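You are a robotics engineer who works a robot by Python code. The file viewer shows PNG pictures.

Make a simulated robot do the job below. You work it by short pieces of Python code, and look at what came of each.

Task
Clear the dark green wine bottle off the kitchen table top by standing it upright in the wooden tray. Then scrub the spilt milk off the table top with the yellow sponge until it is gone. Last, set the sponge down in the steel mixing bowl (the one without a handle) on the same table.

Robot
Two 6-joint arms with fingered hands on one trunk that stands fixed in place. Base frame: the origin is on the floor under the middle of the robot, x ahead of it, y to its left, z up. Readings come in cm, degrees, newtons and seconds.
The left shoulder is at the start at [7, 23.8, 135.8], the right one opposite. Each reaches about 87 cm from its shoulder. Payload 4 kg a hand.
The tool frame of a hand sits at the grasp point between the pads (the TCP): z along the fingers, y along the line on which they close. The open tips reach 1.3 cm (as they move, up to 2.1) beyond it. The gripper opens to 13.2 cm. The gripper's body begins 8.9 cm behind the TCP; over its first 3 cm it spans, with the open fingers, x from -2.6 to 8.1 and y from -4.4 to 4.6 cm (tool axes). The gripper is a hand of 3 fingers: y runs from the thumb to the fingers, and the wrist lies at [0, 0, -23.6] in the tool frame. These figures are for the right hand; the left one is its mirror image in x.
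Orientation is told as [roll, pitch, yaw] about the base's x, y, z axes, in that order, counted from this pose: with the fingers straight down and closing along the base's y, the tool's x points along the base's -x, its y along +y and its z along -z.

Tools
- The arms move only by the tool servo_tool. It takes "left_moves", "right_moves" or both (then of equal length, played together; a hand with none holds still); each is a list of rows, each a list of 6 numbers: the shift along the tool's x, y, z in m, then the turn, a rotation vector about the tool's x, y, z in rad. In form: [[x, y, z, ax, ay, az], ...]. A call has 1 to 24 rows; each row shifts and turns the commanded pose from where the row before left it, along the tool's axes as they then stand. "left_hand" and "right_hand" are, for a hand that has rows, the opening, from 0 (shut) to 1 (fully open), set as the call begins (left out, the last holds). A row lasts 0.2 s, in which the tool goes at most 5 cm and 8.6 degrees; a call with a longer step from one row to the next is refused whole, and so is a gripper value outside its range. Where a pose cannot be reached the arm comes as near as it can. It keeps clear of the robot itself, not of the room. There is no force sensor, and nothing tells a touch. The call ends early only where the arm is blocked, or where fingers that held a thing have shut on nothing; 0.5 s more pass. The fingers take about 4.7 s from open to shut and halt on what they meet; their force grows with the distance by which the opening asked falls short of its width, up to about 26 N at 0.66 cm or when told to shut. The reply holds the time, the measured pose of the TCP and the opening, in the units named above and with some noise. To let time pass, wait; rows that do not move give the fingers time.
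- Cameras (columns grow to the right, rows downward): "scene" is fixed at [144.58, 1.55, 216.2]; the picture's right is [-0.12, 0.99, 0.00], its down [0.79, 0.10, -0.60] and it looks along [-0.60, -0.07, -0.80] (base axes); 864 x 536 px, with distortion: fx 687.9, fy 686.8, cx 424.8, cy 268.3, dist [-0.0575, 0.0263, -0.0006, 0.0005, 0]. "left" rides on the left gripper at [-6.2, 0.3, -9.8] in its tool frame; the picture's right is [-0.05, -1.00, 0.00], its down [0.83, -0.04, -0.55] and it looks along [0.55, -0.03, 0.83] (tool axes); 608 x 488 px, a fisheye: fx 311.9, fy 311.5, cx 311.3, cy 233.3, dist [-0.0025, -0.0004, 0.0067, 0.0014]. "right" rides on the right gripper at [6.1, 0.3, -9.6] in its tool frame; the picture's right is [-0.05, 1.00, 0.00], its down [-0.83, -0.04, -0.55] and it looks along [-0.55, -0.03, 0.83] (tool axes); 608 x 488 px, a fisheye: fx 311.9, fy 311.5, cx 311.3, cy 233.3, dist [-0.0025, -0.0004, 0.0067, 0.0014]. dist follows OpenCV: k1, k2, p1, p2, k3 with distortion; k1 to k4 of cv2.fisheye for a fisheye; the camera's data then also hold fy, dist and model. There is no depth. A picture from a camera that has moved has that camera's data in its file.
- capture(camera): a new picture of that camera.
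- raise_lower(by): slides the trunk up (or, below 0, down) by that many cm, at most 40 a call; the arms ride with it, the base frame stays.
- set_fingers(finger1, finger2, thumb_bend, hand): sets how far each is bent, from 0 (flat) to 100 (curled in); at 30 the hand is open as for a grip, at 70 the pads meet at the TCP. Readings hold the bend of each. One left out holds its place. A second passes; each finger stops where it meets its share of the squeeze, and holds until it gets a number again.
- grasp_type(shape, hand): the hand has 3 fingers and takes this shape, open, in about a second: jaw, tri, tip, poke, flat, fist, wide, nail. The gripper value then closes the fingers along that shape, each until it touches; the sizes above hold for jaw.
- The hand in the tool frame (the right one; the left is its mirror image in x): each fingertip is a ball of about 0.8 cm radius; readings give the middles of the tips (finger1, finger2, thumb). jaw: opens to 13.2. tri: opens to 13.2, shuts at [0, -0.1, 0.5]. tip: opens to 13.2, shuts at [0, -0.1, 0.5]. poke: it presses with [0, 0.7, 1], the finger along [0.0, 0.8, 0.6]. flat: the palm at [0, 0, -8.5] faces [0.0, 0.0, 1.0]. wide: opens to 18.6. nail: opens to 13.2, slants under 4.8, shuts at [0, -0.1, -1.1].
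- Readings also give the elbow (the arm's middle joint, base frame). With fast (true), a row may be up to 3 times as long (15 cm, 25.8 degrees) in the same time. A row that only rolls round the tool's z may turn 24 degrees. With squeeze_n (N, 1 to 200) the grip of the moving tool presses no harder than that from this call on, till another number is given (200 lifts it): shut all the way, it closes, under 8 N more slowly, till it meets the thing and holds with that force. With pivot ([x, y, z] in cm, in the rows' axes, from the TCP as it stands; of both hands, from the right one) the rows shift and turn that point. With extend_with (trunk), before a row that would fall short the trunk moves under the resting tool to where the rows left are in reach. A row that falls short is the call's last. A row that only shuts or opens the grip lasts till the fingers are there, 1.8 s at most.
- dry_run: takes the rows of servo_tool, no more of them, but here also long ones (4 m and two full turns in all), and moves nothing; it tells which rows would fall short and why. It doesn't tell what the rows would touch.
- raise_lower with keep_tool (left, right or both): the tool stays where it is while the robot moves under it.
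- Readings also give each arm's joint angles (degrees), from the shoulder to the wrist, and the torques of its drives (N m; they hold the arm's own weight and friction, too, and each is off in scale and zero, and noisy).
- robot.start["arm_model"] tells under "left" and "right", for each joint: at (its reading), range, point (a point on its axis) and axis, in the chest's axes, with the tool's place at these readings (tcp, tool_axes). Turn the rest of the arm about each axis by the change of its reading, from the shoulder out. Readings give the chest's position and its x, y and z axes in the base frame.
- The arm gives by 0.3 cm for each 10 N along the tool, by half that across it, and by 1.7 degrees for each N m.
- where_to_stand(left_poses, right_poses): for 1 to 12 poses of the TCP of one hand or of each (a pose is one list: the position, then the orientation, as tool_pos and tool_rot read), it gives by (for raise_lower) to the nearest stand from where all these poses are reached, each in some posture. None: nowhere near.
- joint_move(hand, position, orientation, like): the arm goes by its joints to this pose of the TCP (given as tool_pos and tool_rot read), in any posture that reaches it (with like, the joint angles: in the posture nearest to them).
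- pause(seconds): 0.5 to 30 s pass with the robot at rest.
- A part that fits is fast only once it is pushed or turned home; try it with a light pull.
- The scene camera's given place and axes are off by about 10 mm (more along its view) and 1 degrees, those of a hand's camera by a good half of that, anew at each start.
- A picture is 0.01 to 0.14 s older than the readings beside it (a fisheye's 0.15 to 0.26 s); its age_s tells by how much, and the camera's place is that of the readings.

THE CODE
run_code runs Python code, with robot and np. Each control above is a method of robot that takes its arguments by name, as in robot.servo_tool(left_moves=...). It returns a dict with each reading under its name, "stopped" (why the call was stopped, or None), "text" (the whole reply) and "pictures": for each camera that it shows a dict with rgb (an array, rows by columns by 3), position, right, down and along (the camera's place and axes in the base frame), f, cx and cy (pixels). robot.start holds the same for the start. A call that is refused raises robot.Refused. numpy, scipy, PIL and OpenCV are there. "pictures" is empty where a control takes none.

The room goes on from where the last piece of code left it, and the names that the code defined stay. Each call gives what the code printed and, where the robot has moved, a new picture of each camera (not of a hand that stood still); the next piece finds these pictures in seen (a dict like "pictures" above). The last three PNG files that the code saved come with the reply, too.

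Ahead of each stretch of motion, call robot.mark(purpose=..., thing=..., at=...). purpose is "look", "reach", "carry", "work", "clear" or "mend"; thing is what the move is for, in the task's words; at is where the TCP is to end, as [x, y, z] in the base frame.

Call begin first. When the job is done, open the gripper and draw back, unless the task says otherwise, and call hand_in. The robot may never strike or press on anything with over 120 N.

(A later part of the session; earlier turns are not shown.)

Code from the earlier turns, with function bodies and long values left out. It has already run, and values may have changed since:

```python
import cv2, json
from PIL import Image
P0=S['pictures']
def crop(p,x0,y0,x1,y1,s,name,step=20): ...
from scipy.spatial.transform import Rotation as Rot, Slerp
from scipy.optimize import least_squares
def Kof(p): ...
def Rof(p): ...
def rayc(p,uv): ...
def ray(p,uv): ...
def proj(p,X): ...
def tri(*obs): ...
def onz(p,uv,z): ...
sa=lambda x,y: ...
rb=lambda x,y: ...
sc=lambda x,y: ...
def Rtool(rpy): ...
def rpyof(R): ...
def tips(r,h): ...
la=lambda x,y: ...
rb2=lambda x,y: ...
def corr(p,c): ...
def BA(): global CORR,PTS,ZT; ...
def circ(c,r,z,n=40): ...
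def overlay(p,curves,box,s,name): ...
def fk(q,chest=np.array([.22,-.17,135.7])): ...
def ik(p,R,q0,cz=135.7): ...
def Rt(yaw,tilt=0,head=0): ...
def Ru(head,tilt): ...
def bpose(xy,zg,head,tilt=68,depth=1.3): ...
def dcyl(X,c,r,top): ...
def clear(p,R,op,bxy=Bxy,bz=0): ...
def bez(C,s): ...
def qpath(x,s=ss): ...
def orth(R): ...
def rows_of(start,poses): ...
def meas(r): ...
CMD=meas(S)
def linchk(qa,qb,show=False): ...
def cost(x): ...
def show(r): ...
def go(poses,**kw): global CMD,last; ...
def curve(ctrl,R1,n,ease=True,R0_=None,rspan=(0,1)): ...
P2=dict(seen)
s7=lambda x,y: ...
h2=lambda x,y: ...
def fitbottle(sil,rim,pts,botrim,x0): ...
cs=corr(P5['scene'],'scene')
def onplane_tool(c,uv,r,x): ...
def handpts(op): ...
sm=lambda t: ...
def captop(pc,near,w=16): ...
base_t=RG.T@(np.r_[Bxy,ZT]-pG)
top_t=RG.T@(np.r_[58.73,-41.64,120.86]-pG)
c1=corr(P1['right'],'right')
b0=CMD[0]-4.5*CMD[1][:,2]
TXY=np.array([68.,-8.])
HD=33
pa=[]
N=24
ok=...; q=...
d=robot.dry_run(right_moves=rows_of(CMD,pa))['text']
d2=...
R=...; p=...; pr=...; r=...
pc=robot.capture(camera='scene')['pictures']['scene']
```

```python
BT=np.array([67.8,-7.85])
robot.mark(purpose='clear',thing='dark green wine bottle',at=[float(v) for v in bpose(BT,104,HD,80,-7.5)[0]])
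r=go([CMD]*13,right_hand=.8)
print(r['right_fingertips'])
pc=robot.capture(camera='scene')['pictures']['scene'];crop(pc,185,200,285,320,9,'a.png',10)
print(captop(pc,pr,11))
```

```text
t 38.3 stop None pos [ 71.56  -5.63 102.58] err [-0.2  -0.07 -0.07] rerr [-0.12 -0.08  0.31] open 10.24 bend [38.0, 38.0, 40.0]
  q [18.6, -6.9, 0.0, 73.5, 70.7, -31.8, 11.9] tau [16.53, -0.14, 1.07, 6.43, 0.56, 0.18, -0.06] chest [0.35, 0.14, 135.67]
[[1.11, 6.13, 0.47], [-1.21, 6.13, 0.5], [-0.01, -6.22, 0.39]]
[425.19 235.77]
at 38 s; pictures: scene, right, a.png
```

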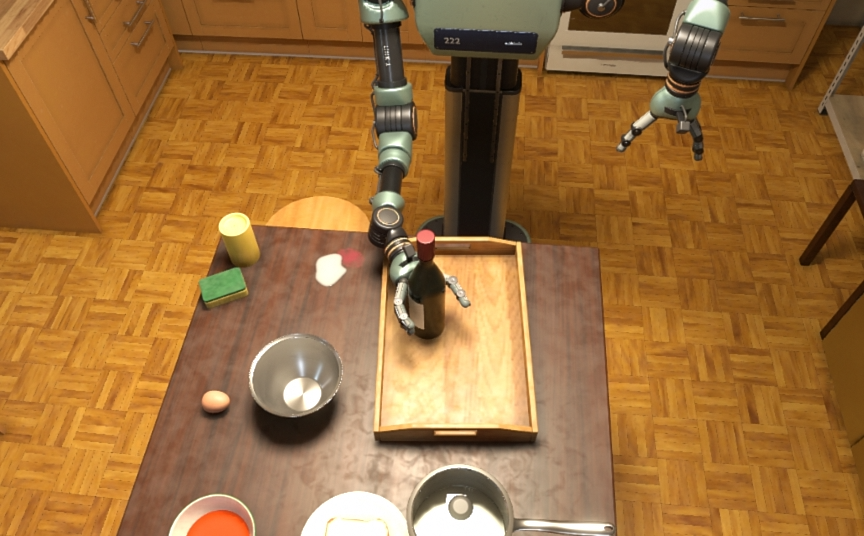

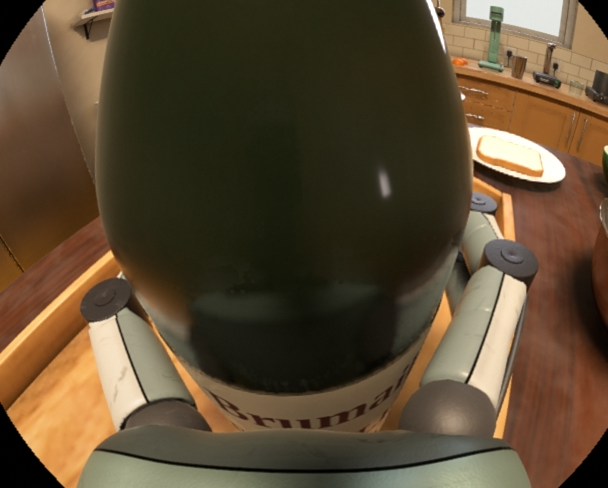

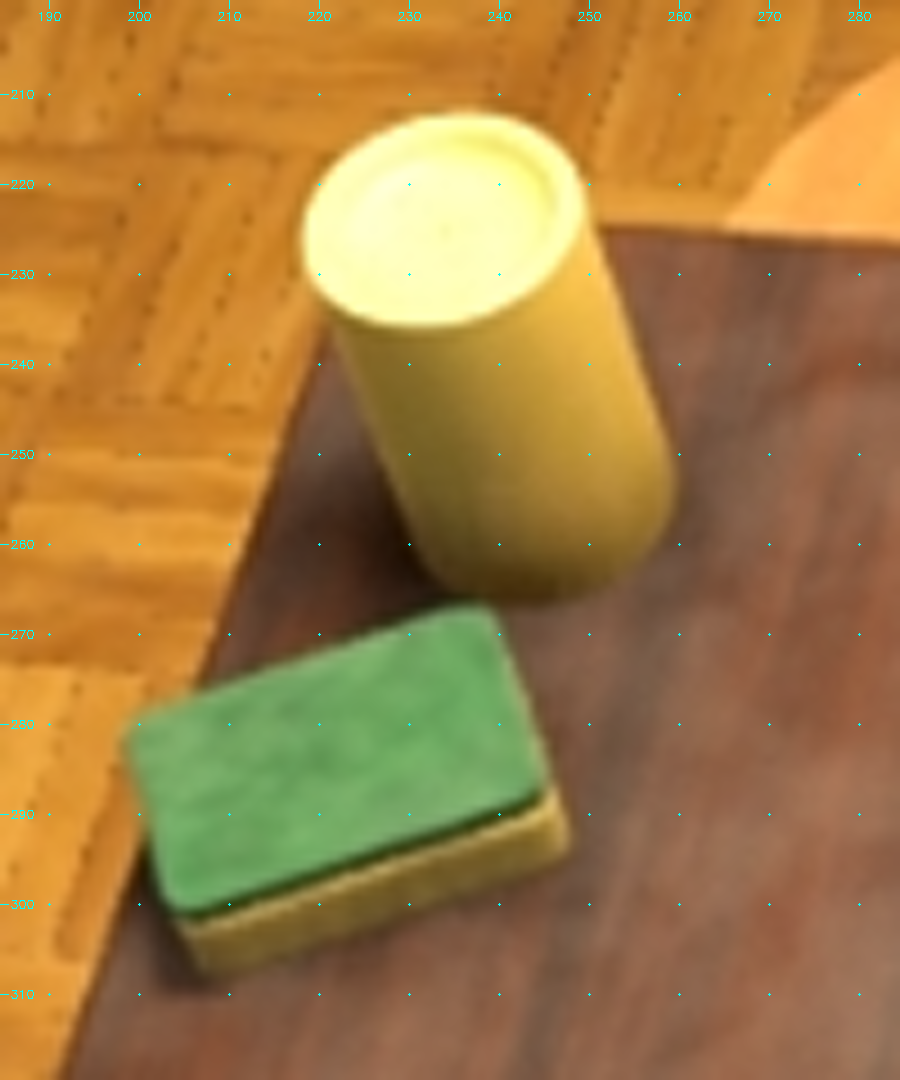

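```python
P8=dict(seen)
s9=lambda x,y:(185+x/9-.5,200+y/9-.5)
ZS=93.95
C=np.array([onz(cs,s9(*u),ZS) for u in [(119,720),(487,591),(552,791),(173,921)]]);print(C)
SP=C.mean(0);v=(C[1]-C[0]+C[2]-C[3])/2;u=(C[2]-C[1]+C[3]-C[0])/2
print(SP,np.linalg.norm(u),np.linalg.norm(v),np.degrees(np.arctan2(u[1],u[0])),np.degrees(np.arctan2(v[1],v[0]))-90)
print('bottom',onz(cs,s9(208,982),ZT),onz(cs,s9(574,848),ZT))
Q=np.array([onz(cs,s9(*u),102.35) for u in [(302,235),(460,111),(589,203),(420,327),(350,150),(550,137),(540,283),(330,298)]])
s=least_squares(lambda v:np.hypot(Q[:,0]-v[0],Q[:,1]-v[1])-v[2],[52,-52,3]);print('candle',s.x);Yxy=s.x[:2]
c2=corr(P2['right'],'right')
BOWL=np.array([86.0,-31.4])
cv=[circ(BOWL,9.0,99.95),circ(BOWL,8.3,99.95),circ(BOWL,8.2,98),circ(BOWL,7.6,96),circ(BOWL,6.7,94),circ(BOWL,5.2,92),circ(BOWL,4,ZT)]
overlay(c2,cv,(40,50,220,220),6,'a.png');overlay(c1,cv,(200,40,370,160),6,'b.png');overlay(corr(P8['scene'],'scene'),cv[:2]+cv[-1:],(235,320,355,430),8,'c.png')
```

```text
[[ 61.84 -59.94  93.95]
 [ 57.1  -51.75  93.95]
 [ 62.99 -48.54  93.95]
 [ 67.6  -56.83  93.95]]
[ 62.38 -54.26  93.95] 6.625459840568993 9.471810178549196 28.473378361439927 29.554823154898926
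bottom [ 67.36 -56.87  90.9 ] [ 62.61 -48.78  90.9 ]
candle [ 51.95 -52.21   3.49]
at 38 s; pictures: a.png, b.png, c.png
```

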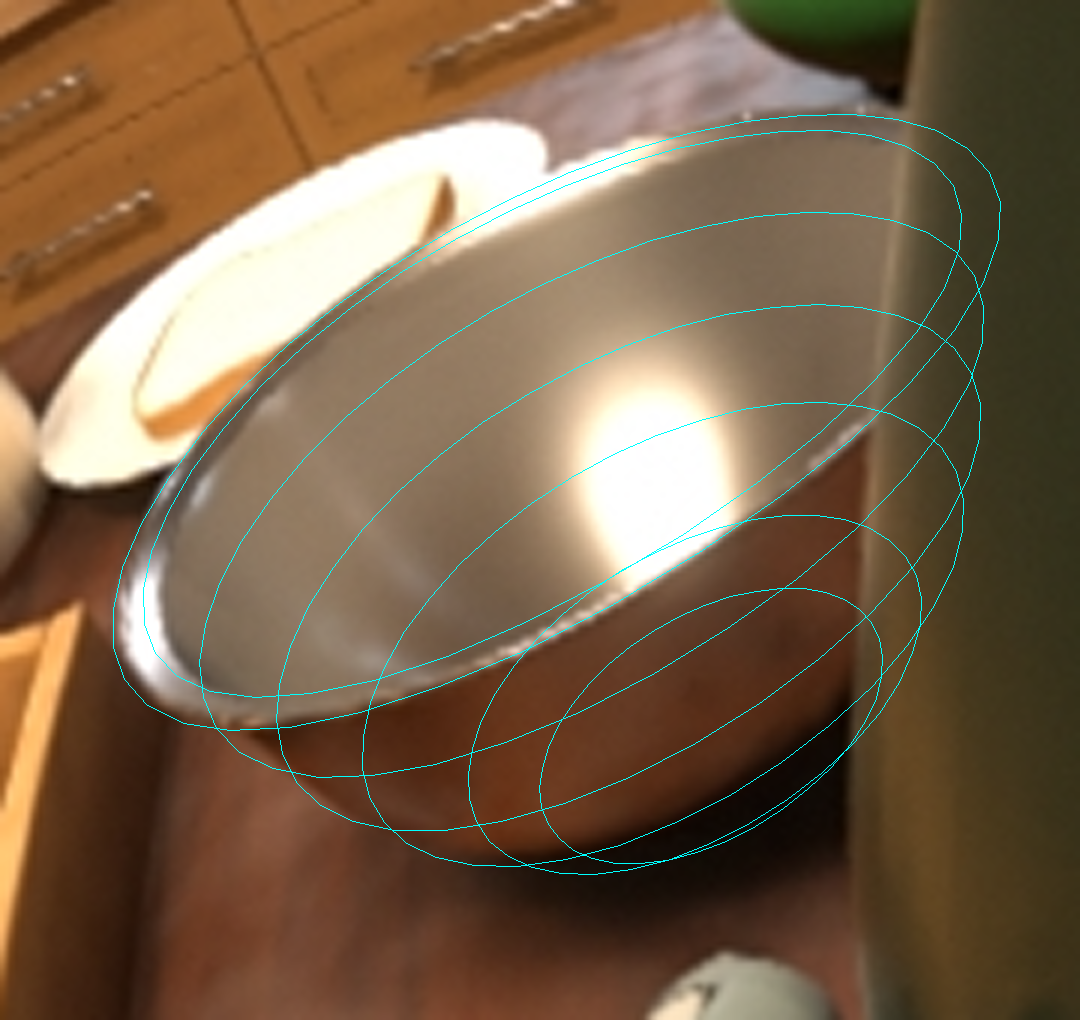

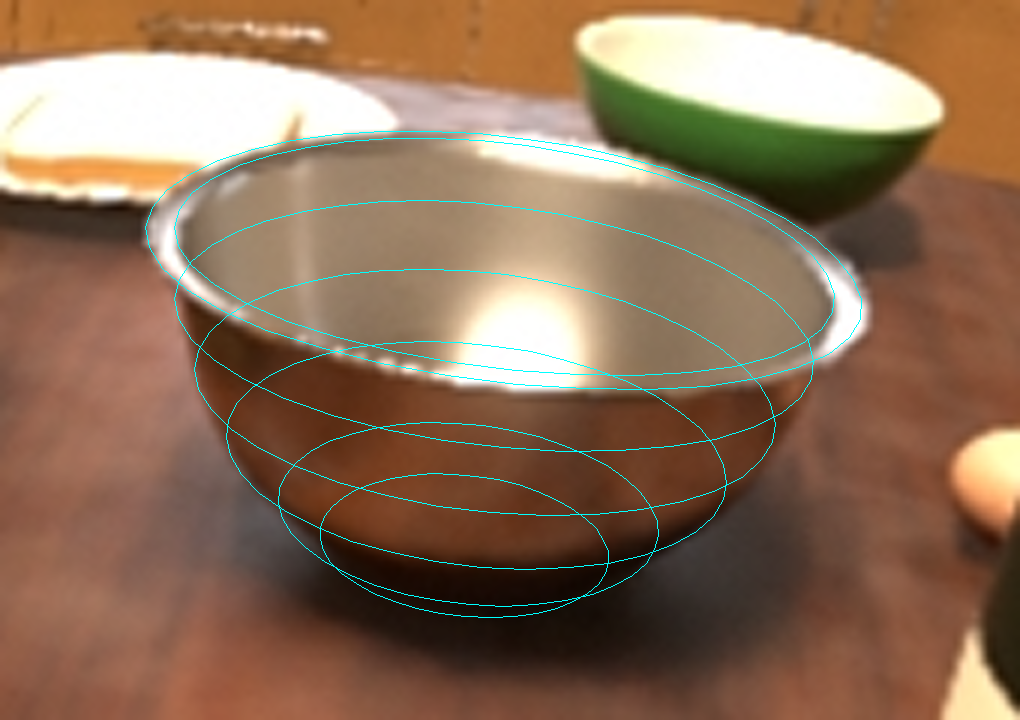

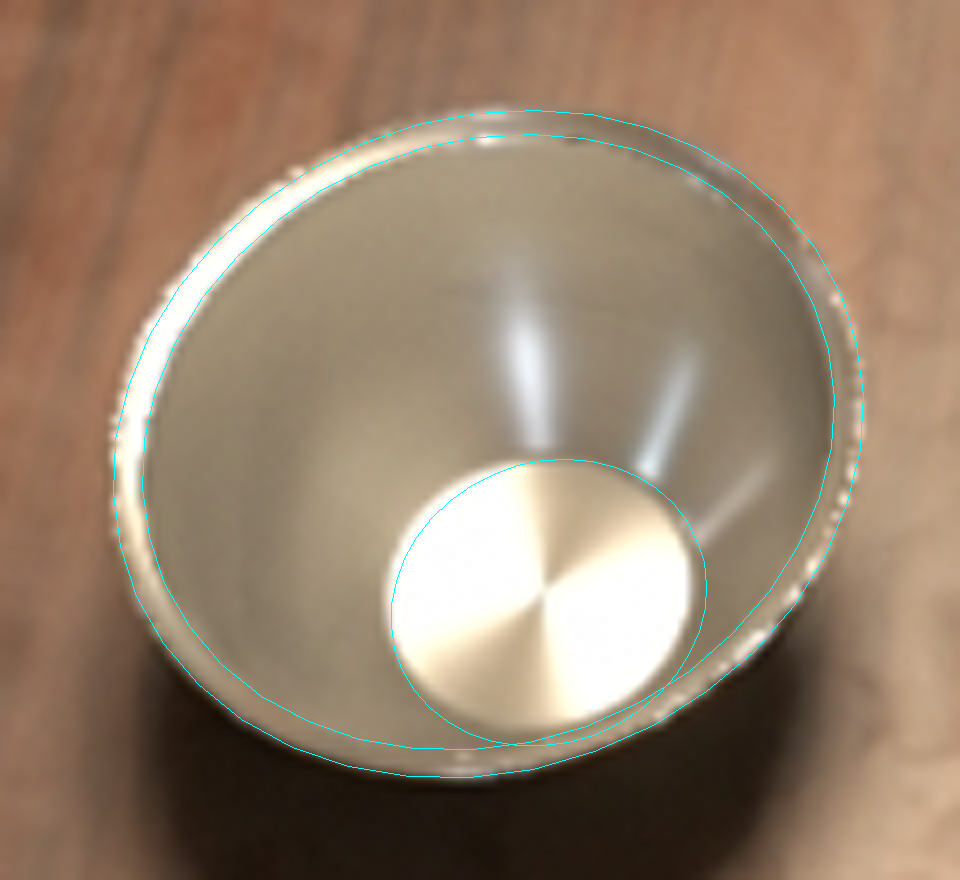

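```python
from scipy.optimize import minimize
BOWL=np.array([86.05,-31.45]);SP=np.array([62.35,-54.27,ZT+1.52]);SH=29.0
prof=np.array([[0,91.1],[3.8,91.1],[4.9,92],[6.5,94],[7.35,96],[7.9,98],[8.1,99.7],[8.35,100.0],[9.05,100.0]])
def dbowl(X):
    P=np.c_[np.hypot(*(X[:,:2]-BOWL).T),X[:,2]];best=np.full(len(P),1e9);sg=np.ones(len(P))
    for a,b in zip(prof[:-1],prof[1:]):
        e=b-a;t=np.clip((P-a)@e/(e@e),0,1);D=P-a-t[:,None]*e;d=np.linalg.norm(D,axis=1);m=d<best
        best[m]=d[m]
    sg=np.where((P[:,0]<9.05)&(P[:,1]<np.interp(P[:,0],prof[:,0],prof[:,1])),-1,1)
    return best*sg
ud=lambda h:np.array([np.cos(np.radians(h)),np.sin(np.radians(h)),0])
def sgrasp(lam,ch,dv,du=0,hz=2.3):
    return np.r_[SP[:2],ZT+hz]+dv*ud(SH+90)+du*ud(SH),Ru(ch-90,lam)
box=np.array([[a*3.15,b*4.6,c*1.5] for a in(-1,1) for b in(-1,1) for c in(-1,1)])
def sponge_tool(lam,dv,hz=2.3):
    p,R=sgrasp(lam,SH,dv,0,hz);W=SP+box@np.array([ud(SH),ud(SH+90),[0,0,1]]);return (W-p)@R
SHO=np.array([7.0,-23.85])
def bestbowl(ST,op=7.7,marg=.45,reach=63.3):
    H=handpts(op)
    def un(x): return x[:3],Ru(x[3],x[4])
    cons=[{'type':'ineq','fun':lambda x:dbowl(un(x)[0]+H[:,:3]@un(x)[1].T)-H[:,3]-marg},{'type':'ineq','fun':lambda x:dbowl(un(x)[0]+ST@un(x)[1].T)},
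      {'type':'ineq','fun':lambda x:reach-np.linalg.norm((un(x)[0]-23.63*un(x)[1][:,2])[:2]-SHO)}]
    s=minimize(lambda x:(un(x)[0]+un(x)[1]@ST.mean(0))[2],[86,-31.4,99,-6,44],constraints=cons,method='SLSQP',options=dict(maxiter=200))
    p,R=un(s.x);return s.x,p+R@ST.mean(0),dbowl(p+ST@R.T)[[0,2,4,6]]
for lam in (8,16,24):
  for dv in (-2,-1,0,1):
    print(lam,dv,'candle',[round(clear(*sgrasp(lam,ch,dv,.2),8.6,BT)[1],2) for ch in (29,24,19,14)],*bestbowl(sponge_tool(lam,dv)))
```

```text
8 -2 candle [np.float64(2.92), np.float64(2.54), np.float64(2.21), np.float64(1.94)] [ 87.5  -31.6   97.09  -5.89  48.05] [ 86.48 -31.49  95.21] [ 1.73 -0.    1.73 -0.  ]
8 -1 candle [np.float64(2.0), np.float64(1.63), np.float64(1.33), np.float64(1.1)] [ 87.09 -31.43  96.37  -5.86  46.53] [ 86.8  -31.4   95.14] [ 1.45 -0.    1.32 -0.  ]
8 0 candle [np.float64(1.09), np.float64(0.76), np.float64(0.5), np.float64(0.32)] [ 86.96 -31.23  95.73  -4.46  46.  ] [ 87.44 -31.27  95.11] [0.95 0.   0.69 0.  ]
8 1 candle [np.float64(0.23), np.float64(-0.06), np.float64(-0.26), np.float64(-0.36)] [ 87.11 -31.23  95.44  -4.42  46.55] [ 88.38 -31.33  95.45] [ 0.24  0.31 -0.    0.31]
16 -2 candle [np.float64(2.32), np.float64(1.97), np.float64(1.7), np.float64(1.5)] [ 88.09 -31.66  96.7   -5.86  50.23] [ 86.88 -31.54  94.93] [ 1.05 -0.    1.05 -0.  ]
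16 -1 candle [np.float64(1.41), np.float64(1.09), np.float64(0.86), np.float64(0.71)] [ 87.47 -31.59  96.    -5.84  47.92] [ 87.03 -31.55  94.81] [ 0.77  0.    0.77 -0.  ]
16 0 candle [np.float64(0.53), np.float64(0.26), np.float64(0.08), np.float64(0.01)] [ 87.2  -31.27  95.42  -4.52  46.85] [ 87.6  -31.3   94.75] [ 0.36 -0.    0.14 -0.  ]
16 1 candle [np.float64(-0.3), np.float64(-0.5), np.float64(-0.59), np.float64(-0.56)] [ 86.84 -31.21  96.1   -4.44  45.6 ] [ 88.09 -31.31  95.92] [0.24 1.24 0.   1.05]
24 -2 candle [np.float64(1.6), np.float64(1.47), np.float64(1.25), np.float64(1.14)] [ 88.64 -31.71  96.24  -5.82  52.37] [ 87.25 -31.57  94.61] [ 0.35 -0.    0.35 -0.  ]
24 -1 candle [np.float64(0.88), np.float64(0.62), np.float64(0.46), np.float64(0.41)] [ 87.89 -31.63  95.62  -5.49  49.47] [ 87.32 -31.57  94.48] [ 0.12 -0.    0.12 -0.  ]
24 0 candle [np.float64(0.03), np.float64(-0.17), np.float64(-0.25), np.float64(-0.21)] [ 87.05 -31.23  95.55  -4.44  46.32] [ 87.34 -31.25  94.83] [0.25 0.5  0.   0.2 ]
24 1 candle [np.float64(-0.75), np.float64(-0.86), np.float64(-0.83), np.float64(-0.67)] [ 86.65 -31.17  96.61  -4.34  44.94] [ 87.86 -31.26  96.24] [0.27 1.85 0.   1.45]
at 38 s; pictures: none, as the robot has not moved
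```

```python
LAM=16;DV=-1.4
ps,Rs=sgrasp(LAM,SH,DV,.1,2.25)
p0,Ra=CMD
pa1=curve([p0-7*ud(HD)+[0,0,.8],p0-12.3*ud(HD)+[0,0,2]],Ru(HD-2,78),8,rspan=(.3,1))
e1=pa1[-1]
pre=ps+[0,0,8]+.9*ud(SH)
pa2=curve([e1[0]+[-4,-7,2],[65,-50,111],pre],Rs,20,R0_=e1,rspan=(0,.93))
q=np.array(last['right_joint angles']);ok=True;pv=CMD
for i,(p,R) in enumerate(pa1+pa2):
    op=10.3 if i<14 else 8.8
    q,er,_=ik(p,R,q);H=handpts(op);X=p+H[:,:3]@R.T
    cl=np.r_[clear(p,R,op,BT,1),(dbowl(X)-H[:,3]).min(),(X[:,2]-H[:,3]).min()];an=np.degrees(Rot.from_matrix(pv[1].T@R).magnitude());st=np.linalg.norm(p-pv[0]);pv=(p,R)
    print(i,p,q,round(er,2),cl,round(an,1),round(st,1));ok&=er<.05 and an<8.55 and st<4.9 and cl[1:3].min()>2 and (i<1 or cl[0]>.3)
print(ok,robot.dry_run(right_moves=rows_of(CMD,pa1[3::4]+pa2+[(ps,Rs)]))['text'])
```

```text
0 [ 71.02  -6.04 102.76] [ 17.96  -6.64   0.    74.53  70.03 -32.11  12.98] 0.0 [  0.62  25.84  13.58 100.26] 0.0 0.9
1 [ 69.8   -6.83 102.94] [ 15.5   -5.86   0.    78.38  68.91 -33.02  15.13] 0.0 [  1.21  25.09  13.69 100.44] 0.0 1.5
2 [ 68.27  -7.83 103.19] [ 12.51  -4.84   0.    83.22  66.81 -34.14  18.56] 0.0 [  1.29  24.29  13.85 100.84] 0.4 1.8
3 [ 66.58  -8.92 103.49] [  9.36  -3.83   0.    89.13  61.49 -35.8   25.16] 0.0 [  1.36  23.72  14.12 101.41] 1.7 2.0
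4 [ 64.9  -10.01 103.83] [  6.43  -2.63   0.    94.65  57.02 -37.6   31.06] 0.0 [  2.    23.32  14.59 101.74] 1.7 2.0
5 [ 63.38 -11.   104.17] [  3.92  -1.35   0.    99.38  53.59 -39.28  35.98] 0.0 [  2.99  23.09  15.16 102.07] 1.5 1.8
6 [ 62.18 -11.78 104.46] [  2.02  -0.17   0.   102.99  51.22 -40.62  39.68] 0.0 [  3.95  23.01  15.71 102.37] 1.2 1.5
7 [ 61.44 -12.26 104.65] [  0.9    0.62   0.   105.13  49.91 -41.43  41.88] 0.0 [  4.59  23.    16.09 102.56] 0.7 0.9
8 [ 61.04 -13.14 104.89] [ -0.     1.2    0.   107.41  46.19 -41.83  47.39] 0.0 [  4.76  23.16  16.1  102.67] 2.6 1.0
9 [ 60.68 -14.46 105.19] [ -0.78   2.24   0.   110.03  41.3  -42.68  54.94] 0.0 [  4.92  23.28  16.01 102.8 ] 3.6 1.4
10 [ 60.42 -16.16 105.53] [ -1.16   3.79   0.   112.63  35.67 -44.29  64.06] 0.0 [  5.14  23.36  15.86 102.95] 4.5 1.8
11 [ 60.29 -18.18 105.89] [ -0.98   5.84   0.   114.97  29.89 -46.94  74.09] 0.0 [  5.56  23.15  15.64 103.1 ] 5.2 2.1
12 [ 60.28 -20.48 106.24] [ -0.1    8.35   0.   116.82  24.61 -50.76  84.3 ] 0.0 [  6.35  21.14  15.44 103.26] 5.9 2.3
13 [ 60.38 -23.   106.57] [  1.53  11.24   0.   117.96  20.43 -55.72  94.03] 0.0 [  7.61  19.04  15.43 103.41] 6.5 2.5
14 [ 60.58 -25.7  106.86] [  3.93  14.37   0.   118.19  17.63 -61.54 102.82] 0.0 [  9.99  17.    15.75 103.72] 6.9 2.7
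15 [ 60.86 -28.53 107.1 ] [  7.04  17.51   0.   117.34  16.17 -67.84 110.41] 0.0 [ 12.26  14.91  16.12 103.88] 7.3 2.9
16 [ 61.2  -31.45 107.26] [ 10.74  20.4    0.   115.27  15.75 -74.18 116.7 ] 0.0 [ 14.87  12.92  16.17 104.03] 7.5 2.9
17 [ 61.59 -34.41 107.35] [ 14.9   22.82   0.   111.94  15.87 -80.19 121.67] 0.0 [ 17.61  10.95  14.98 104.16] 7.6 3.0
18 [ 62.   -37.37 107.32] [ 19.37  24.63   0.   107.34  16.04 -85.58 125.41] 0.0 [ 20.3    8.95  14.09 104.23] 7.6 3.0
19 [ 62.43 -40.27 107.18] [ 24.05  25.85   0.   101.55  15.86 -90.13 128.06] 0.0 [ 22.9    7.11  13.55 104.24] 7.5 2.9
20 [ 62.84 -43.08 106.9 ] [ 28.85  26.54   0.    94.67  15.09 -93.68 129.82] 0.0 [ 25.58   5.51  13.4  104.16] 7.3 2.9
21 [ 63.22 -45.74 106.47] [ 33.71  26.83   0.    86.81  13.69 -96.11 130.93] 0.0 [ 28.28   4.3   13.61 103.96] 6.9 2.7
22 [ 63.55 -48.19 105.86] [ 38.6   26.84   0.    78.13  11.75 -97.35 131.63] 0.0 [ 30.9    3.52  14.15 103.6 ] 6.5 2.5
23 [ 63.8  -50.36 105.07] [ 43.49  26.64   0.    68.77   9.42 -97.37 132.13] 0.0 [ 32.3    3.14  14.92 103.07] 5.9 2.3
24 [ 63.96 -52.18 104.11] [ 48.36  26.32   0.    58.91   6.89 -96.22 132.64] 0.0 [ 33.59   3.08  15.8  102.36] 5.2 2.1
25 [ 64.01 -53.56 103.04] [ 51.25  26.44   0.    51.83   5.66 -93.83 132.53] 0.0 [ 34.74   3.11  16.53 101.41] 2.5 1.7
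26 [ 63.98 -54.49 102.  ] [ 51.55  26.95   0.    49.03   5.94 -91.35 131.84] 0.0 [ 35.58   3.11  16.97 100.37] 0.0 1.4
27 [ 63.9  -55.01 101.15] [ 51.54  27.21   0.    47.29   6.14 -89.63 131.49] 0.0 [36.07  3.07 17.24 99.51] 0.0 1.0
True every row is in reach
right fingertips at the last pose, as now bent (base frame): [[58.2, -59.5, 93.1], [57.1, -57.5, 92.4], [68.4, -52.5, 92.9]]
at 38 s; pictures: scene
```

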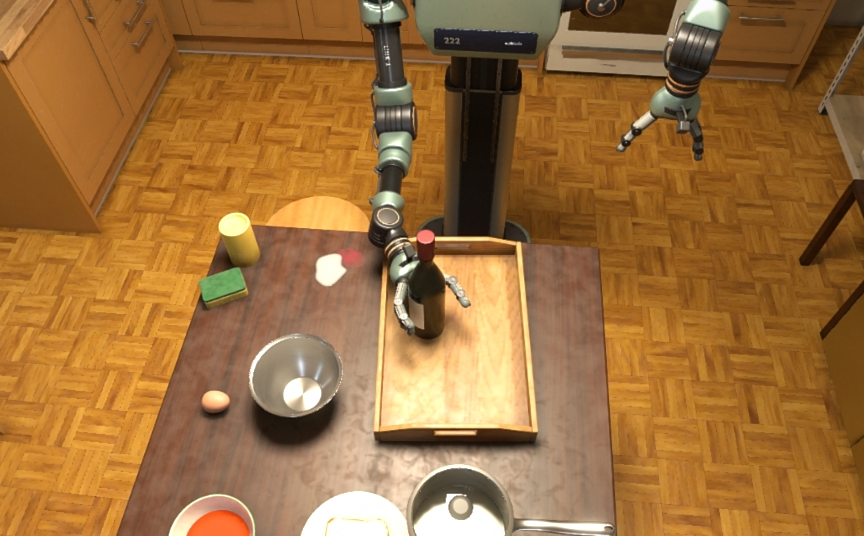

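```python
robot.mark(purpose='clear',thing='dark green wine bottle',at=[float(v) for v in e1[0]])
r=go(pa1)
if not r['stopped']:
    robot.mark(purpose='reach',thing='yellow sponge',at=[float(v) for v in ps])
    r=go(pa2,right_hand=.67)
    pr_=robot.capture(camera='right')['pictures']['right'];c9=corr(pr_,'right')
    def rect(c,h,z,a=3.28,b=4.72): return np.array([np.r_[c[:2],z]+i*a*ud(h)+j*b*ud(h+90) for i,j in((1,1),(1,-1),(-1,-1),(-1,1),(1,1))])
    overlay(c9,[rect(SP,SH,ZS),rect(SP,SH,ZT),circ(Yxy,3.45,102.35),circ(Yxy,3.45,ZT)]+[ps+Rs@np.array(t) for t in r['right_fingertips']],(100,130,608,488),3,'a.png')
```

```text
t 40.3 stop None pos [ 61.26 -12.35 104.55] err [-0.18 -0.09 -0.1 ] rerr [-0.15  0.26 -0.1 ] open 10.24 bend [38.0, 38.0, 40.0]
  q [0.3, 1.1, 0.0, 106.1, 49.8, -41.6, 42.5] tau [10.96, 1.11, 1.01, 6.11, 0.63, 0.53, -0.09] chest [0.28, 0.12, 135.72]
t 45.3 stop None pos [ 63.71 -55.14 101.12] err [-0.19 -0.13 -0.03] rerr [-0.17 -0.1   0.2 ] open 8.77 bend [43.0, 43.0, 44.0]
  q [50.0, 27.9, 0.0, 50.1, 7.0, -90.8, 131.7] tau [20.91, 5.49, 0.86, 5.29, -0.07, 0.17, -0.04] chest [0.4, -0.0, 135.71]
at 45 s; pictures: scene, right, a.png
```

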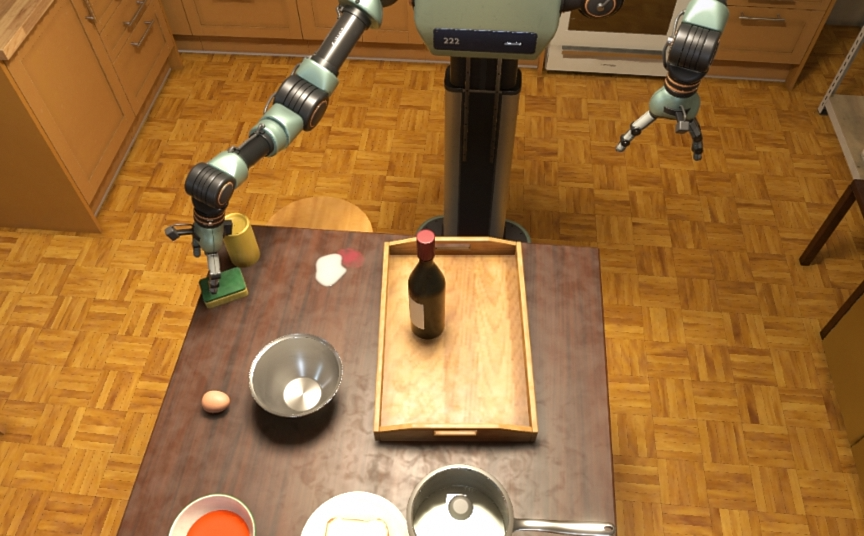

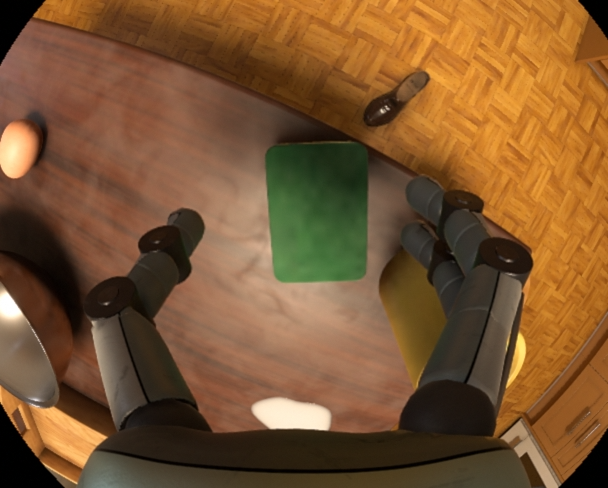

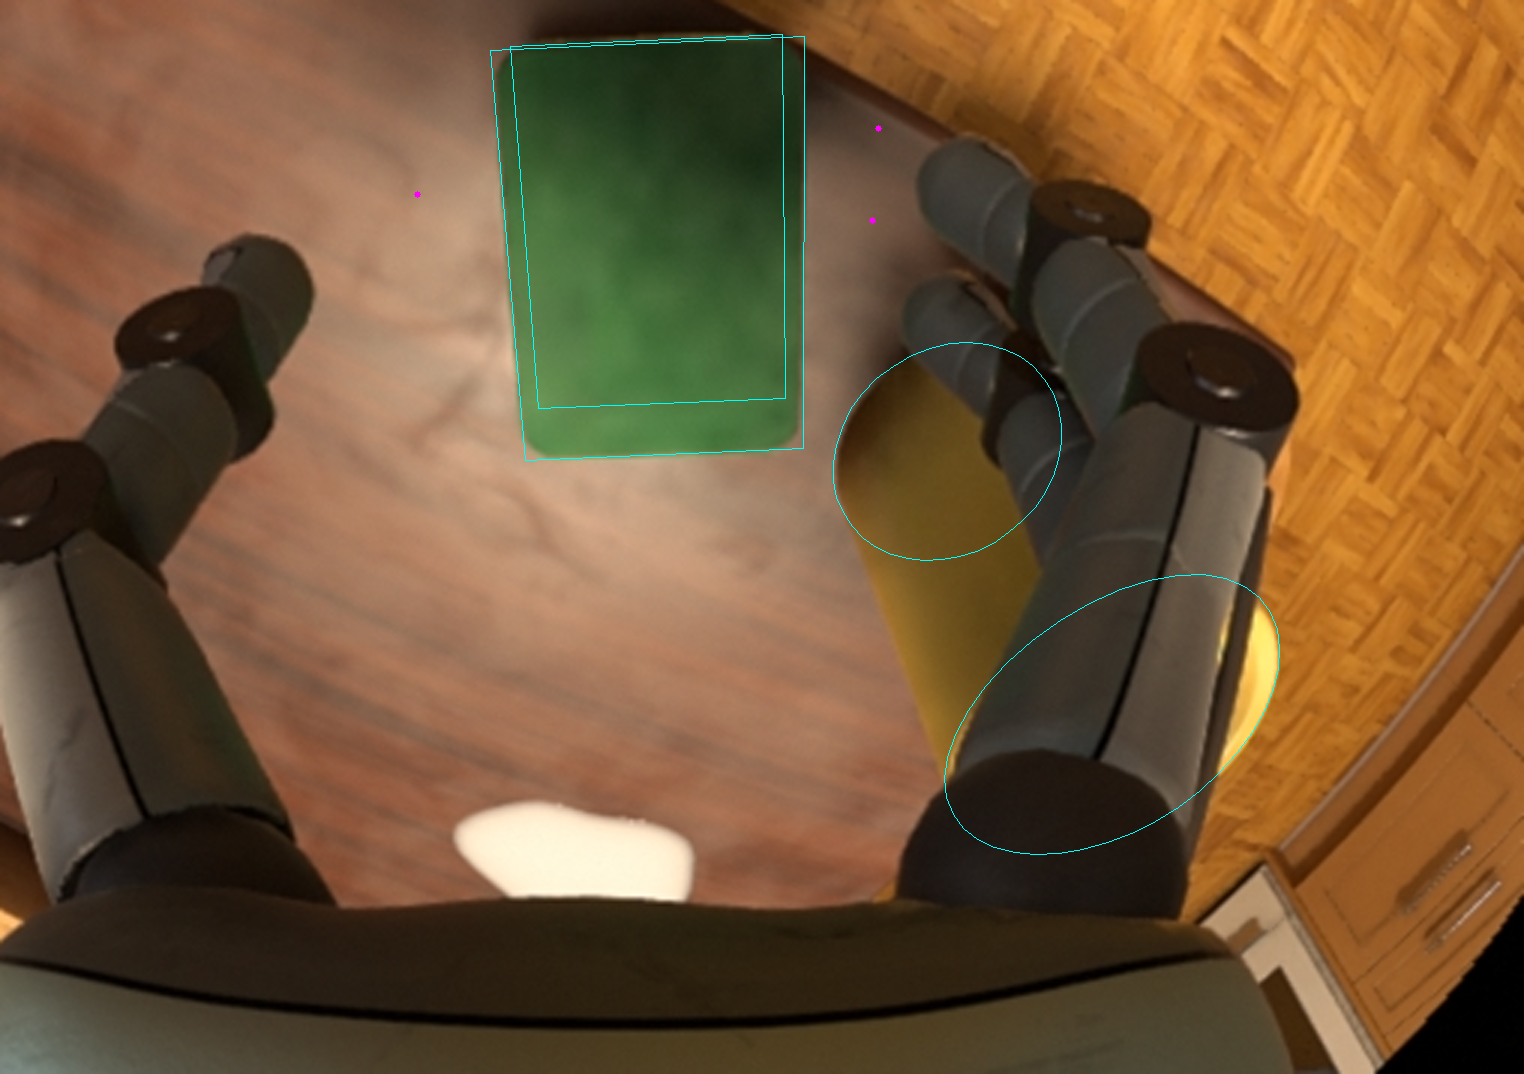

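```python
P9=dict(seen)
OFF=np.array([.18,.08,0])
ps,Rs=sgrasp(LAM,SH,-1.3,0,2.42)
pa=curve([ps+OFF+[0,0,3.5],ps+OFF],Rs,8);print([round(clear(p-OFF,R,8.8,BT)[1],2) for p,R in pa])
r=go(pa)
if not r['stopped']:
    r=go([CMD]*6,right_hand=0.0,squeeze_n=15);print(r['right_fingertips'])
pc=robot.capture(camera='scene')['pictures']['scene'];crop(pc,170,200,285,320,9,'a.png',10)
```

```text
[np.float64(2.69), np.float64(2.4), np.float64(1.87), np.float64(1.71), np.float64(1.65), np.float64(1.61), np.float64(1.6), np.float64(1.59)]
t 47.2 stop None pos [ 63.08 -55.43  93.27] err [-0.08 -0.1  -0.05] rerr [-0.13  0.04  0.07] open 8.77 bend [43.0, 43.0, 44.0]
  q [47.8, 26.4, 0.0, 39.9, 6.7, -78.5, 131.9] tau [20.74, 5.84, 0.96, 5.1, 0.0, 0.15, -0.05] chest [0.42, 0.02, 135.71]
t 53.4 stop None pos [ 63.04 -55.26  93.43] err [-0.12  0.07  0.11] rerr [-0.09 -0.05  0.1 ] open 2.37 bend [74.0, 73.0, 51.0]
  q [47.7, 26.4, 0.0, 40.1, 6.8, -78.6, 132.0] tau [19.65, 5.7, 0.87, 4.67, -0.1, 0.09, -0.08] chest [0.38, 0.04, 135.71]
[[1.18, -0.17, 0.37], [-1.24, -0.16, 0.37], [0.08, -3.94, 0.4]]
at 53 s; pictures: scene, right, a.png
```

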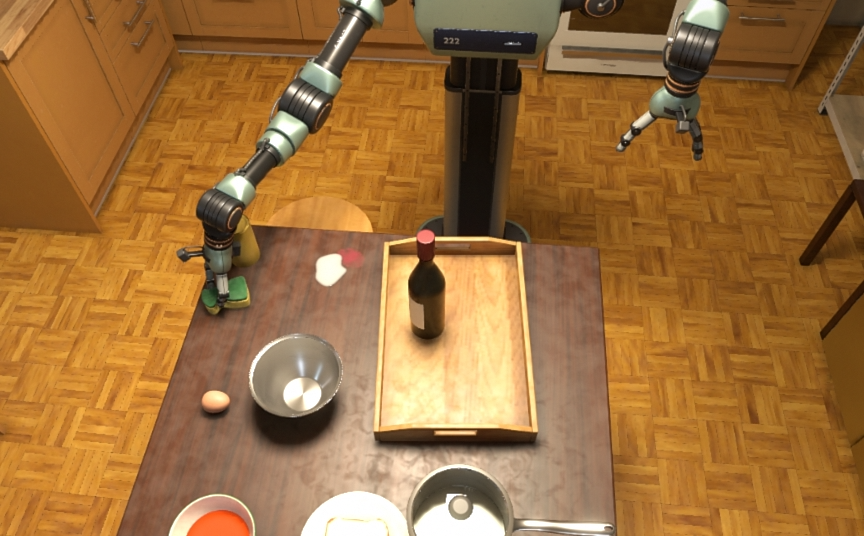

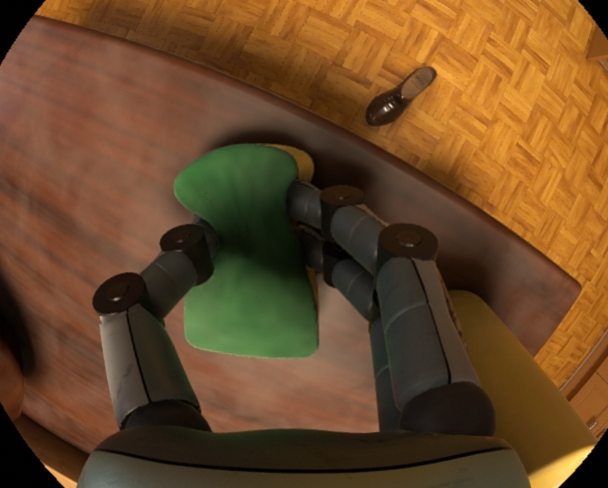

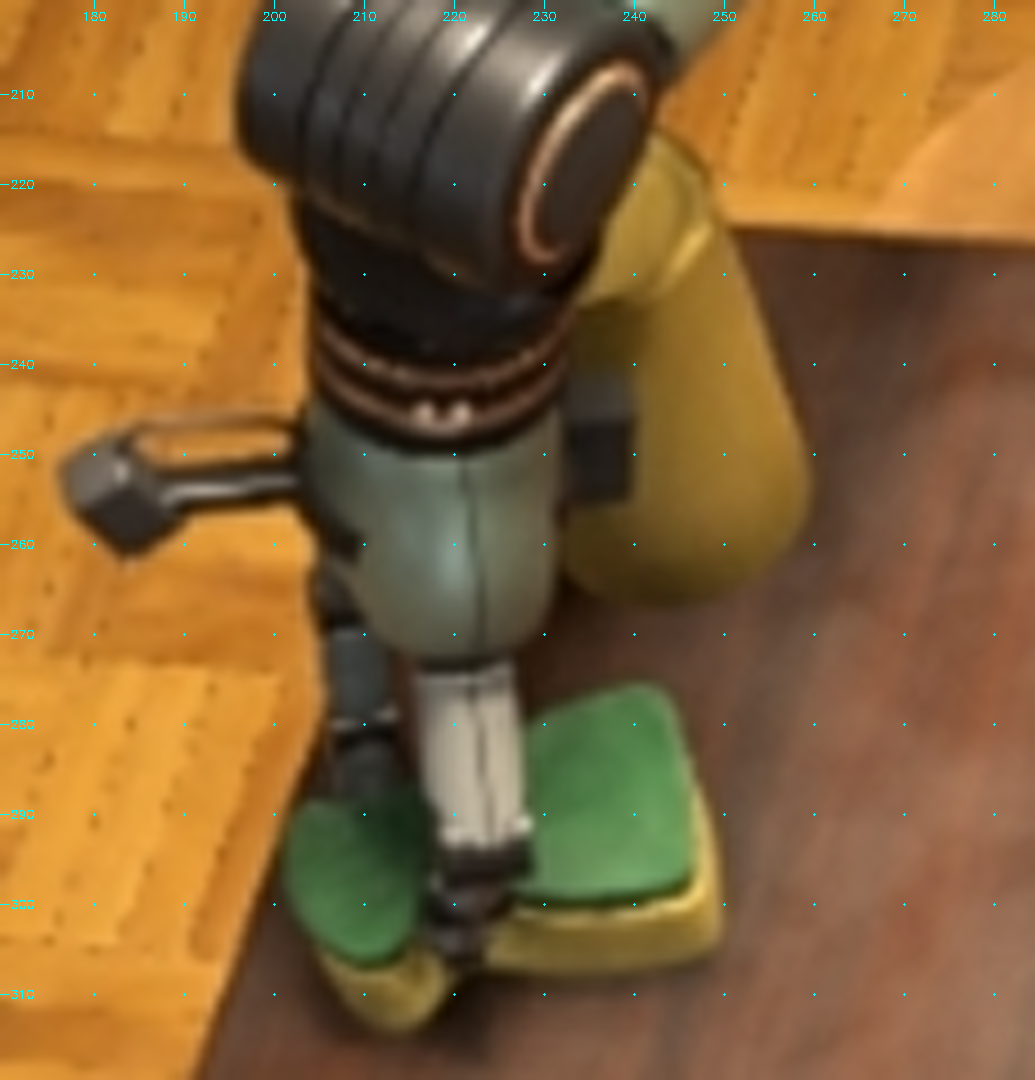

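```python
P10=dict(seen);r10=last
s9b=lambda x,y:(170+x/9-.5,200+y/9-.5)
c10=corr(P10['right'],'right');pS,RS=meas(last)
SPT=[]
for a,b in [((660,688),(316,354)),((688,888),(187,345)),((375,960),(175,186)),((296,808),(293,156))]:
    X,e=tri((cs,s9b(*a)),(c10,b));print(X,e,'fwd,left',(X-pS)@ud(SH-90),(X-pS)@ud(SH));SPT.append(RS.T@(X-pS))
def topview(c,x0=42,x1=72,y0=-47,y1=-17,s=25,z=None):
    xs=np.arange(x0,x1,1/s);ys=np.arange(y0,y1,1/s);G=np.stack(np.meshgrid(xs,ys,indexing='ij'),-1).reshape(-1,2)
    uv=proj(c,np.c_[G,np.full(len(G),ZT if z is None else z)]).reshape(len(xs),len(ys),2).astype(np.float32)
    im=cv2.remap(np.ascontiguousarray(c['rgb']),uv[...,0],uv[...,1],cv2.INTER_CUBIC);raw=im.copy()
    for x in range(int(np.ceil(x0/5))*5,x1,5):
        cv2.putText(im,str(x),(2,int((x-x0)*s)+4),0,.45,(0,255,255),1)
        for y in range(int(np.ceil(y0/5))*5,y1,5): cv2.circle(im,(int((y-y0)*s),int((x-x0)*s)),1,(0,255,255),-1)
    for y in range(int(np.ceil(y0/5))*5,y1,5): cv2.putText(im,str(y),(int((y-y0)*s)-15,14),0,.45,(0,255,255),1)
    return im,raw,G
im,raw,G=topview(corr(P10['scene'],'scene'));im0=topview(corr(P0['scene'],'scene'))[0]
m=(raw.min(-1)>200).ravel()&(G[:,1]<-22);print(G[m].min(0),G[m].max(0),G[m].mean(0),m.sum()/625)
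Image.fromarray(np.hstack([im0,im])).save('a.png')
```

```text
[ 59.8  -50.07  93.79] [0.06, 0.06] fwd,left -6.11122816970533 -0.312342204197451
[ 65.83 -47.66  94.16] [0.12, 0.12] fwd,left -5.2953804502894455 6.125852937342889
[ 68.62 -54.88  94.  ] [0.05, 0.05] fwd,left 2.3716307528300815 5.070033194959077
[ 64.66 -57.98  94.31] [0.08, 0.08] fwd,left 3.164634744551251 0.09642062761993077
[ 49.76 -35.  ] [ 58.64 -28.2 ] [ 54.13 -31.85] 42.648
at 53 s; pictures: a.png
```

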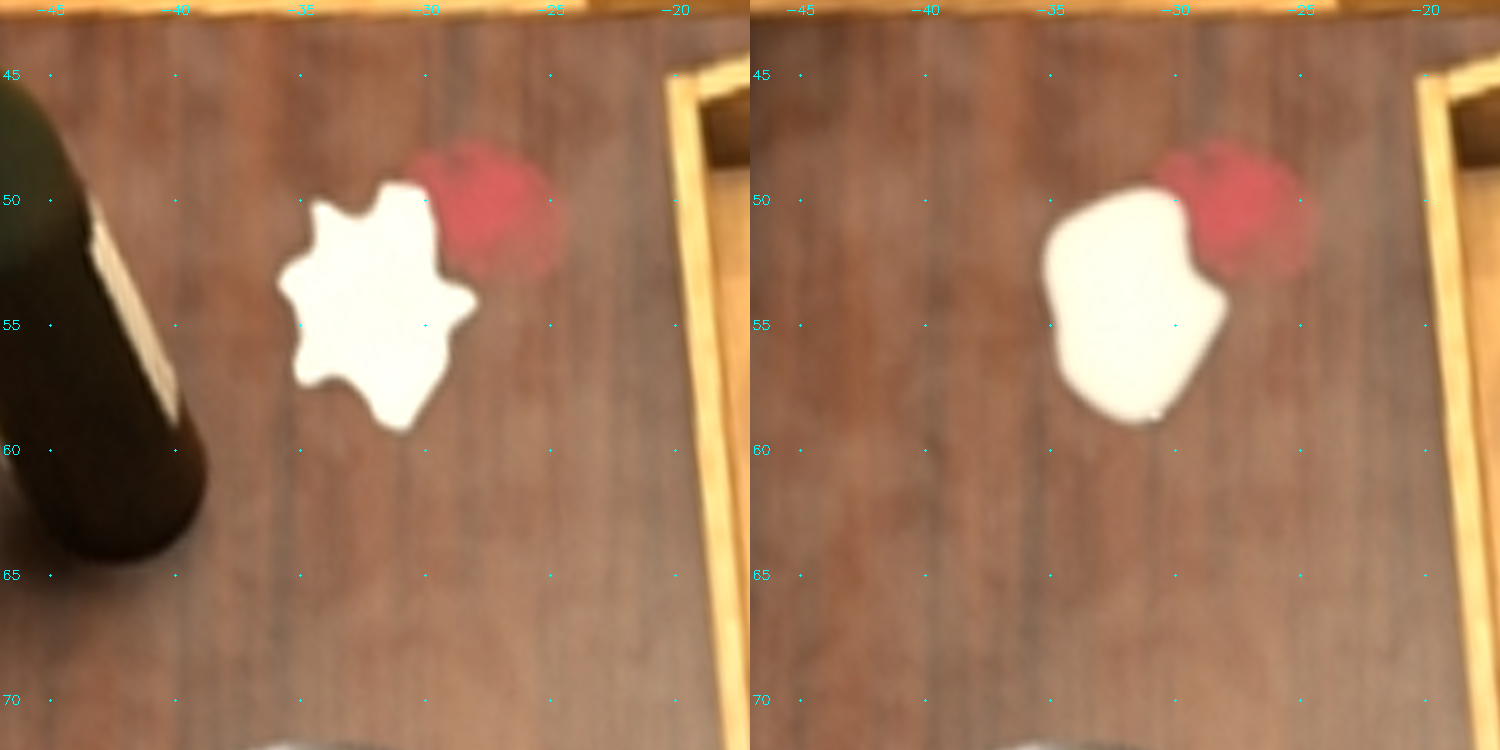

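```python
def spose(xy,z,h=-12):
    # TCP pose that puts the sponge's middle at xy
    return np.r_[xy,z]+1.3*ud(h)-2.5*ud(h+90)+OFF,Ru(h,LAM)
MC=np.array([54.1,-31.8])
pe,Re=spose(MC,93.3)
p0=CMD[0]
pa=curve([p0+[1,.5,6],[66,-42,99],pe+[1.5,-.5,6.5],pe],Re,18,rspan=(.1,.85))
cl=[round(clear(p-OFF,R,4,BT)[1],2) for p,R in pa];cs_=[round(dcyl(p+np.array(SPT)@R.T,Yxy,3.5,102.4).min(),1) for p,R in pa]
print(np.array(cl),np.array(cs_),np.array([p[2] for p,R in pa]))
d=robot.dry_run(right_moves=rows_of(CMD,pa))['text'];print(d)
if d.startswith('every') and min(cl)>1.3 and min(cs_)>2:
    robot.mark(purpose='carry',thing='yellow sponge',at=[float(v) for v in pe])
    r=go(pa);print(r['right_fingertips'])
    pc=robot.capture(camera='scene')['pictures']['scene'];crop(pc,270,190,390,310,8,'a.png',10)
```

```text
[2.09 2.07 1.97 1.92 1.9  2.01 2.35 2.9  3.6  4.41 5.28 6.14 6.96 7.66 8.17 8.5  8.66 8.72] [ 4.9  5.2  5.6  5.9  6.3  6.9  7.6  8.4  9.3 10.3 11.3 12.2 13.1 13.8 14.5 14.7 14.8 14.8] [94.   94.9  95.85 96.69 97.37 97.89 98.25 98.48 98.57 98.52 98.33 97.97 97.44 96.72 95.83 94.87 93.97 93.3 ]
every row is in reach
right fingertips at the last pose, as now bent (base frame): [[56.1, -34.5, 93.3], [53.8, -34.1, 92.6], [55.8, -30.6, 93.0]]
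t 57.4 stop None pos [ 54.78 -34.39  93.51] err [-0.25  0.05  0.21] rerr [-0.21 -0.06 -0.16] open 2.33 bend [74.0, 73.0, 51.0]
  q [15.2, 17.3, 0.0, 97.3, 13.9, -96.4, 103.4] tau [11.82, 4.01, 1.05, 4.22, 0.19, 0.15, -0.03] chest [0.1, 0.06, 135.73]
[[1.18, -0.17, 0.37], [-1.24, -0.16, 0.37], [0.08, -3.94, 0.4]]
at 57 s; pictures: scene, right, a.png
```

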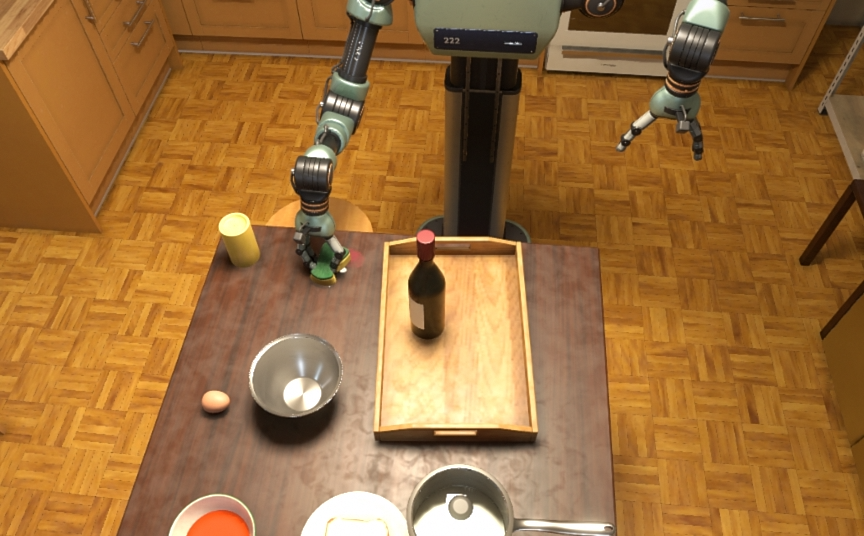

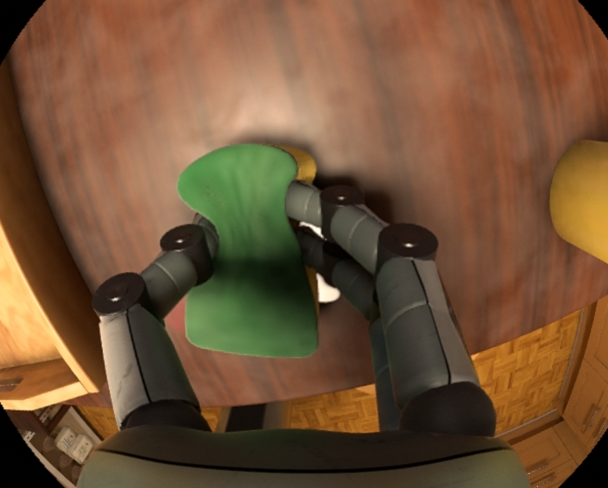

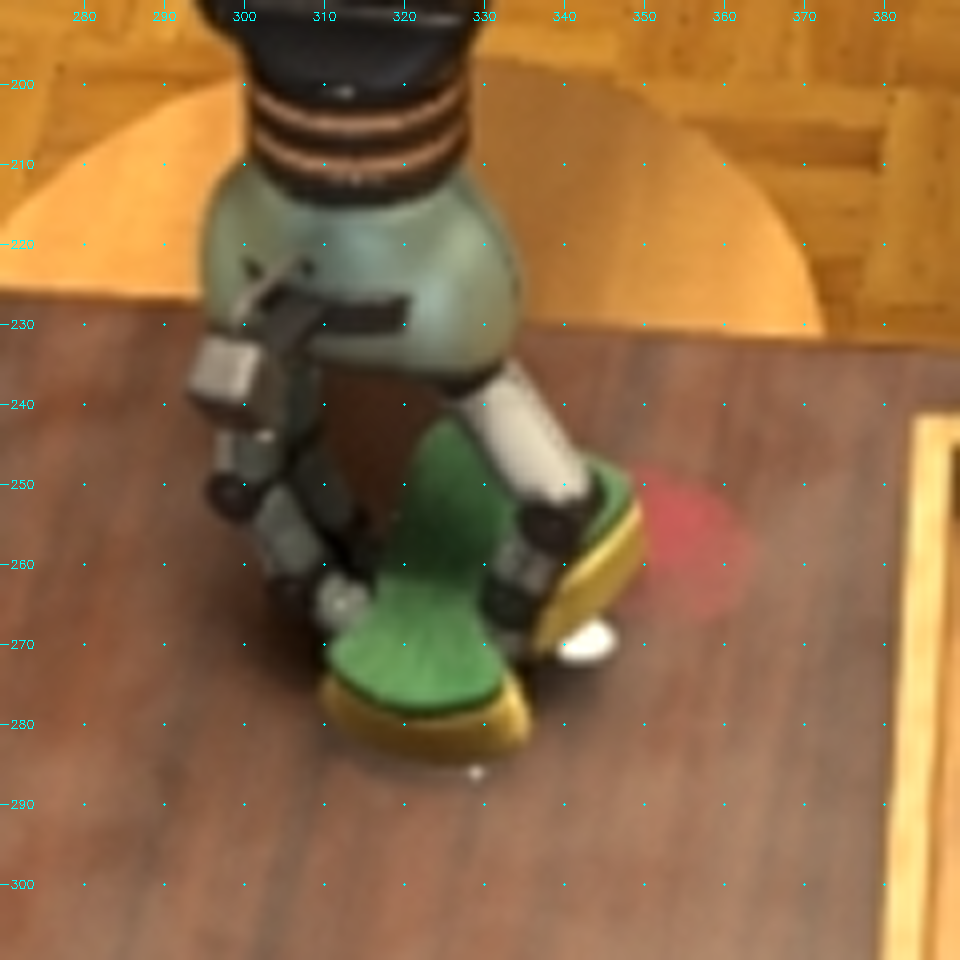

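```python
pa=[]
for i in range(1,25):
    a=2*np.pi*2.25*i/24;rad=min(1,i/5)
    pa.append(spose(MC+rad*np.array([3.0*np.sin(a),3.2*np.cos(a)]),93.3-.4*min(1,i/2)))
robot.mark(purpose='work',thing='spilt milk',at=[float(v) for v in pa[-1][0]])
r=go(pa);print(r['right_fingertips'])
pc=robot.capture(camera='scene')['pictures']['scene'];crop(pc,270,190,390,310,8,'a.png',10)
```

```text
t 62.6 stop None pos [ 57.63 -34.34  93.02] err [-0.4   0.1   0.12] rerr [0.21 0.06 0.15] open 2.24 bend [74.0, 74.0, 51.0]
  q [20.2, 15.5, 0.0, 89.7, 12.5, -94.2, 101.2] tau [13.76, 4.4, 1.01, 3.59, -0.76, 0.2, -0.05] chest [0.11, 0.08, 135.72]
[[1.18, -0.17, 0.37], [-1.18, -0.15, 0.35], [0.0, -3.81, 0.41]]
at 63 s; pictures: scene, right, a.png
```

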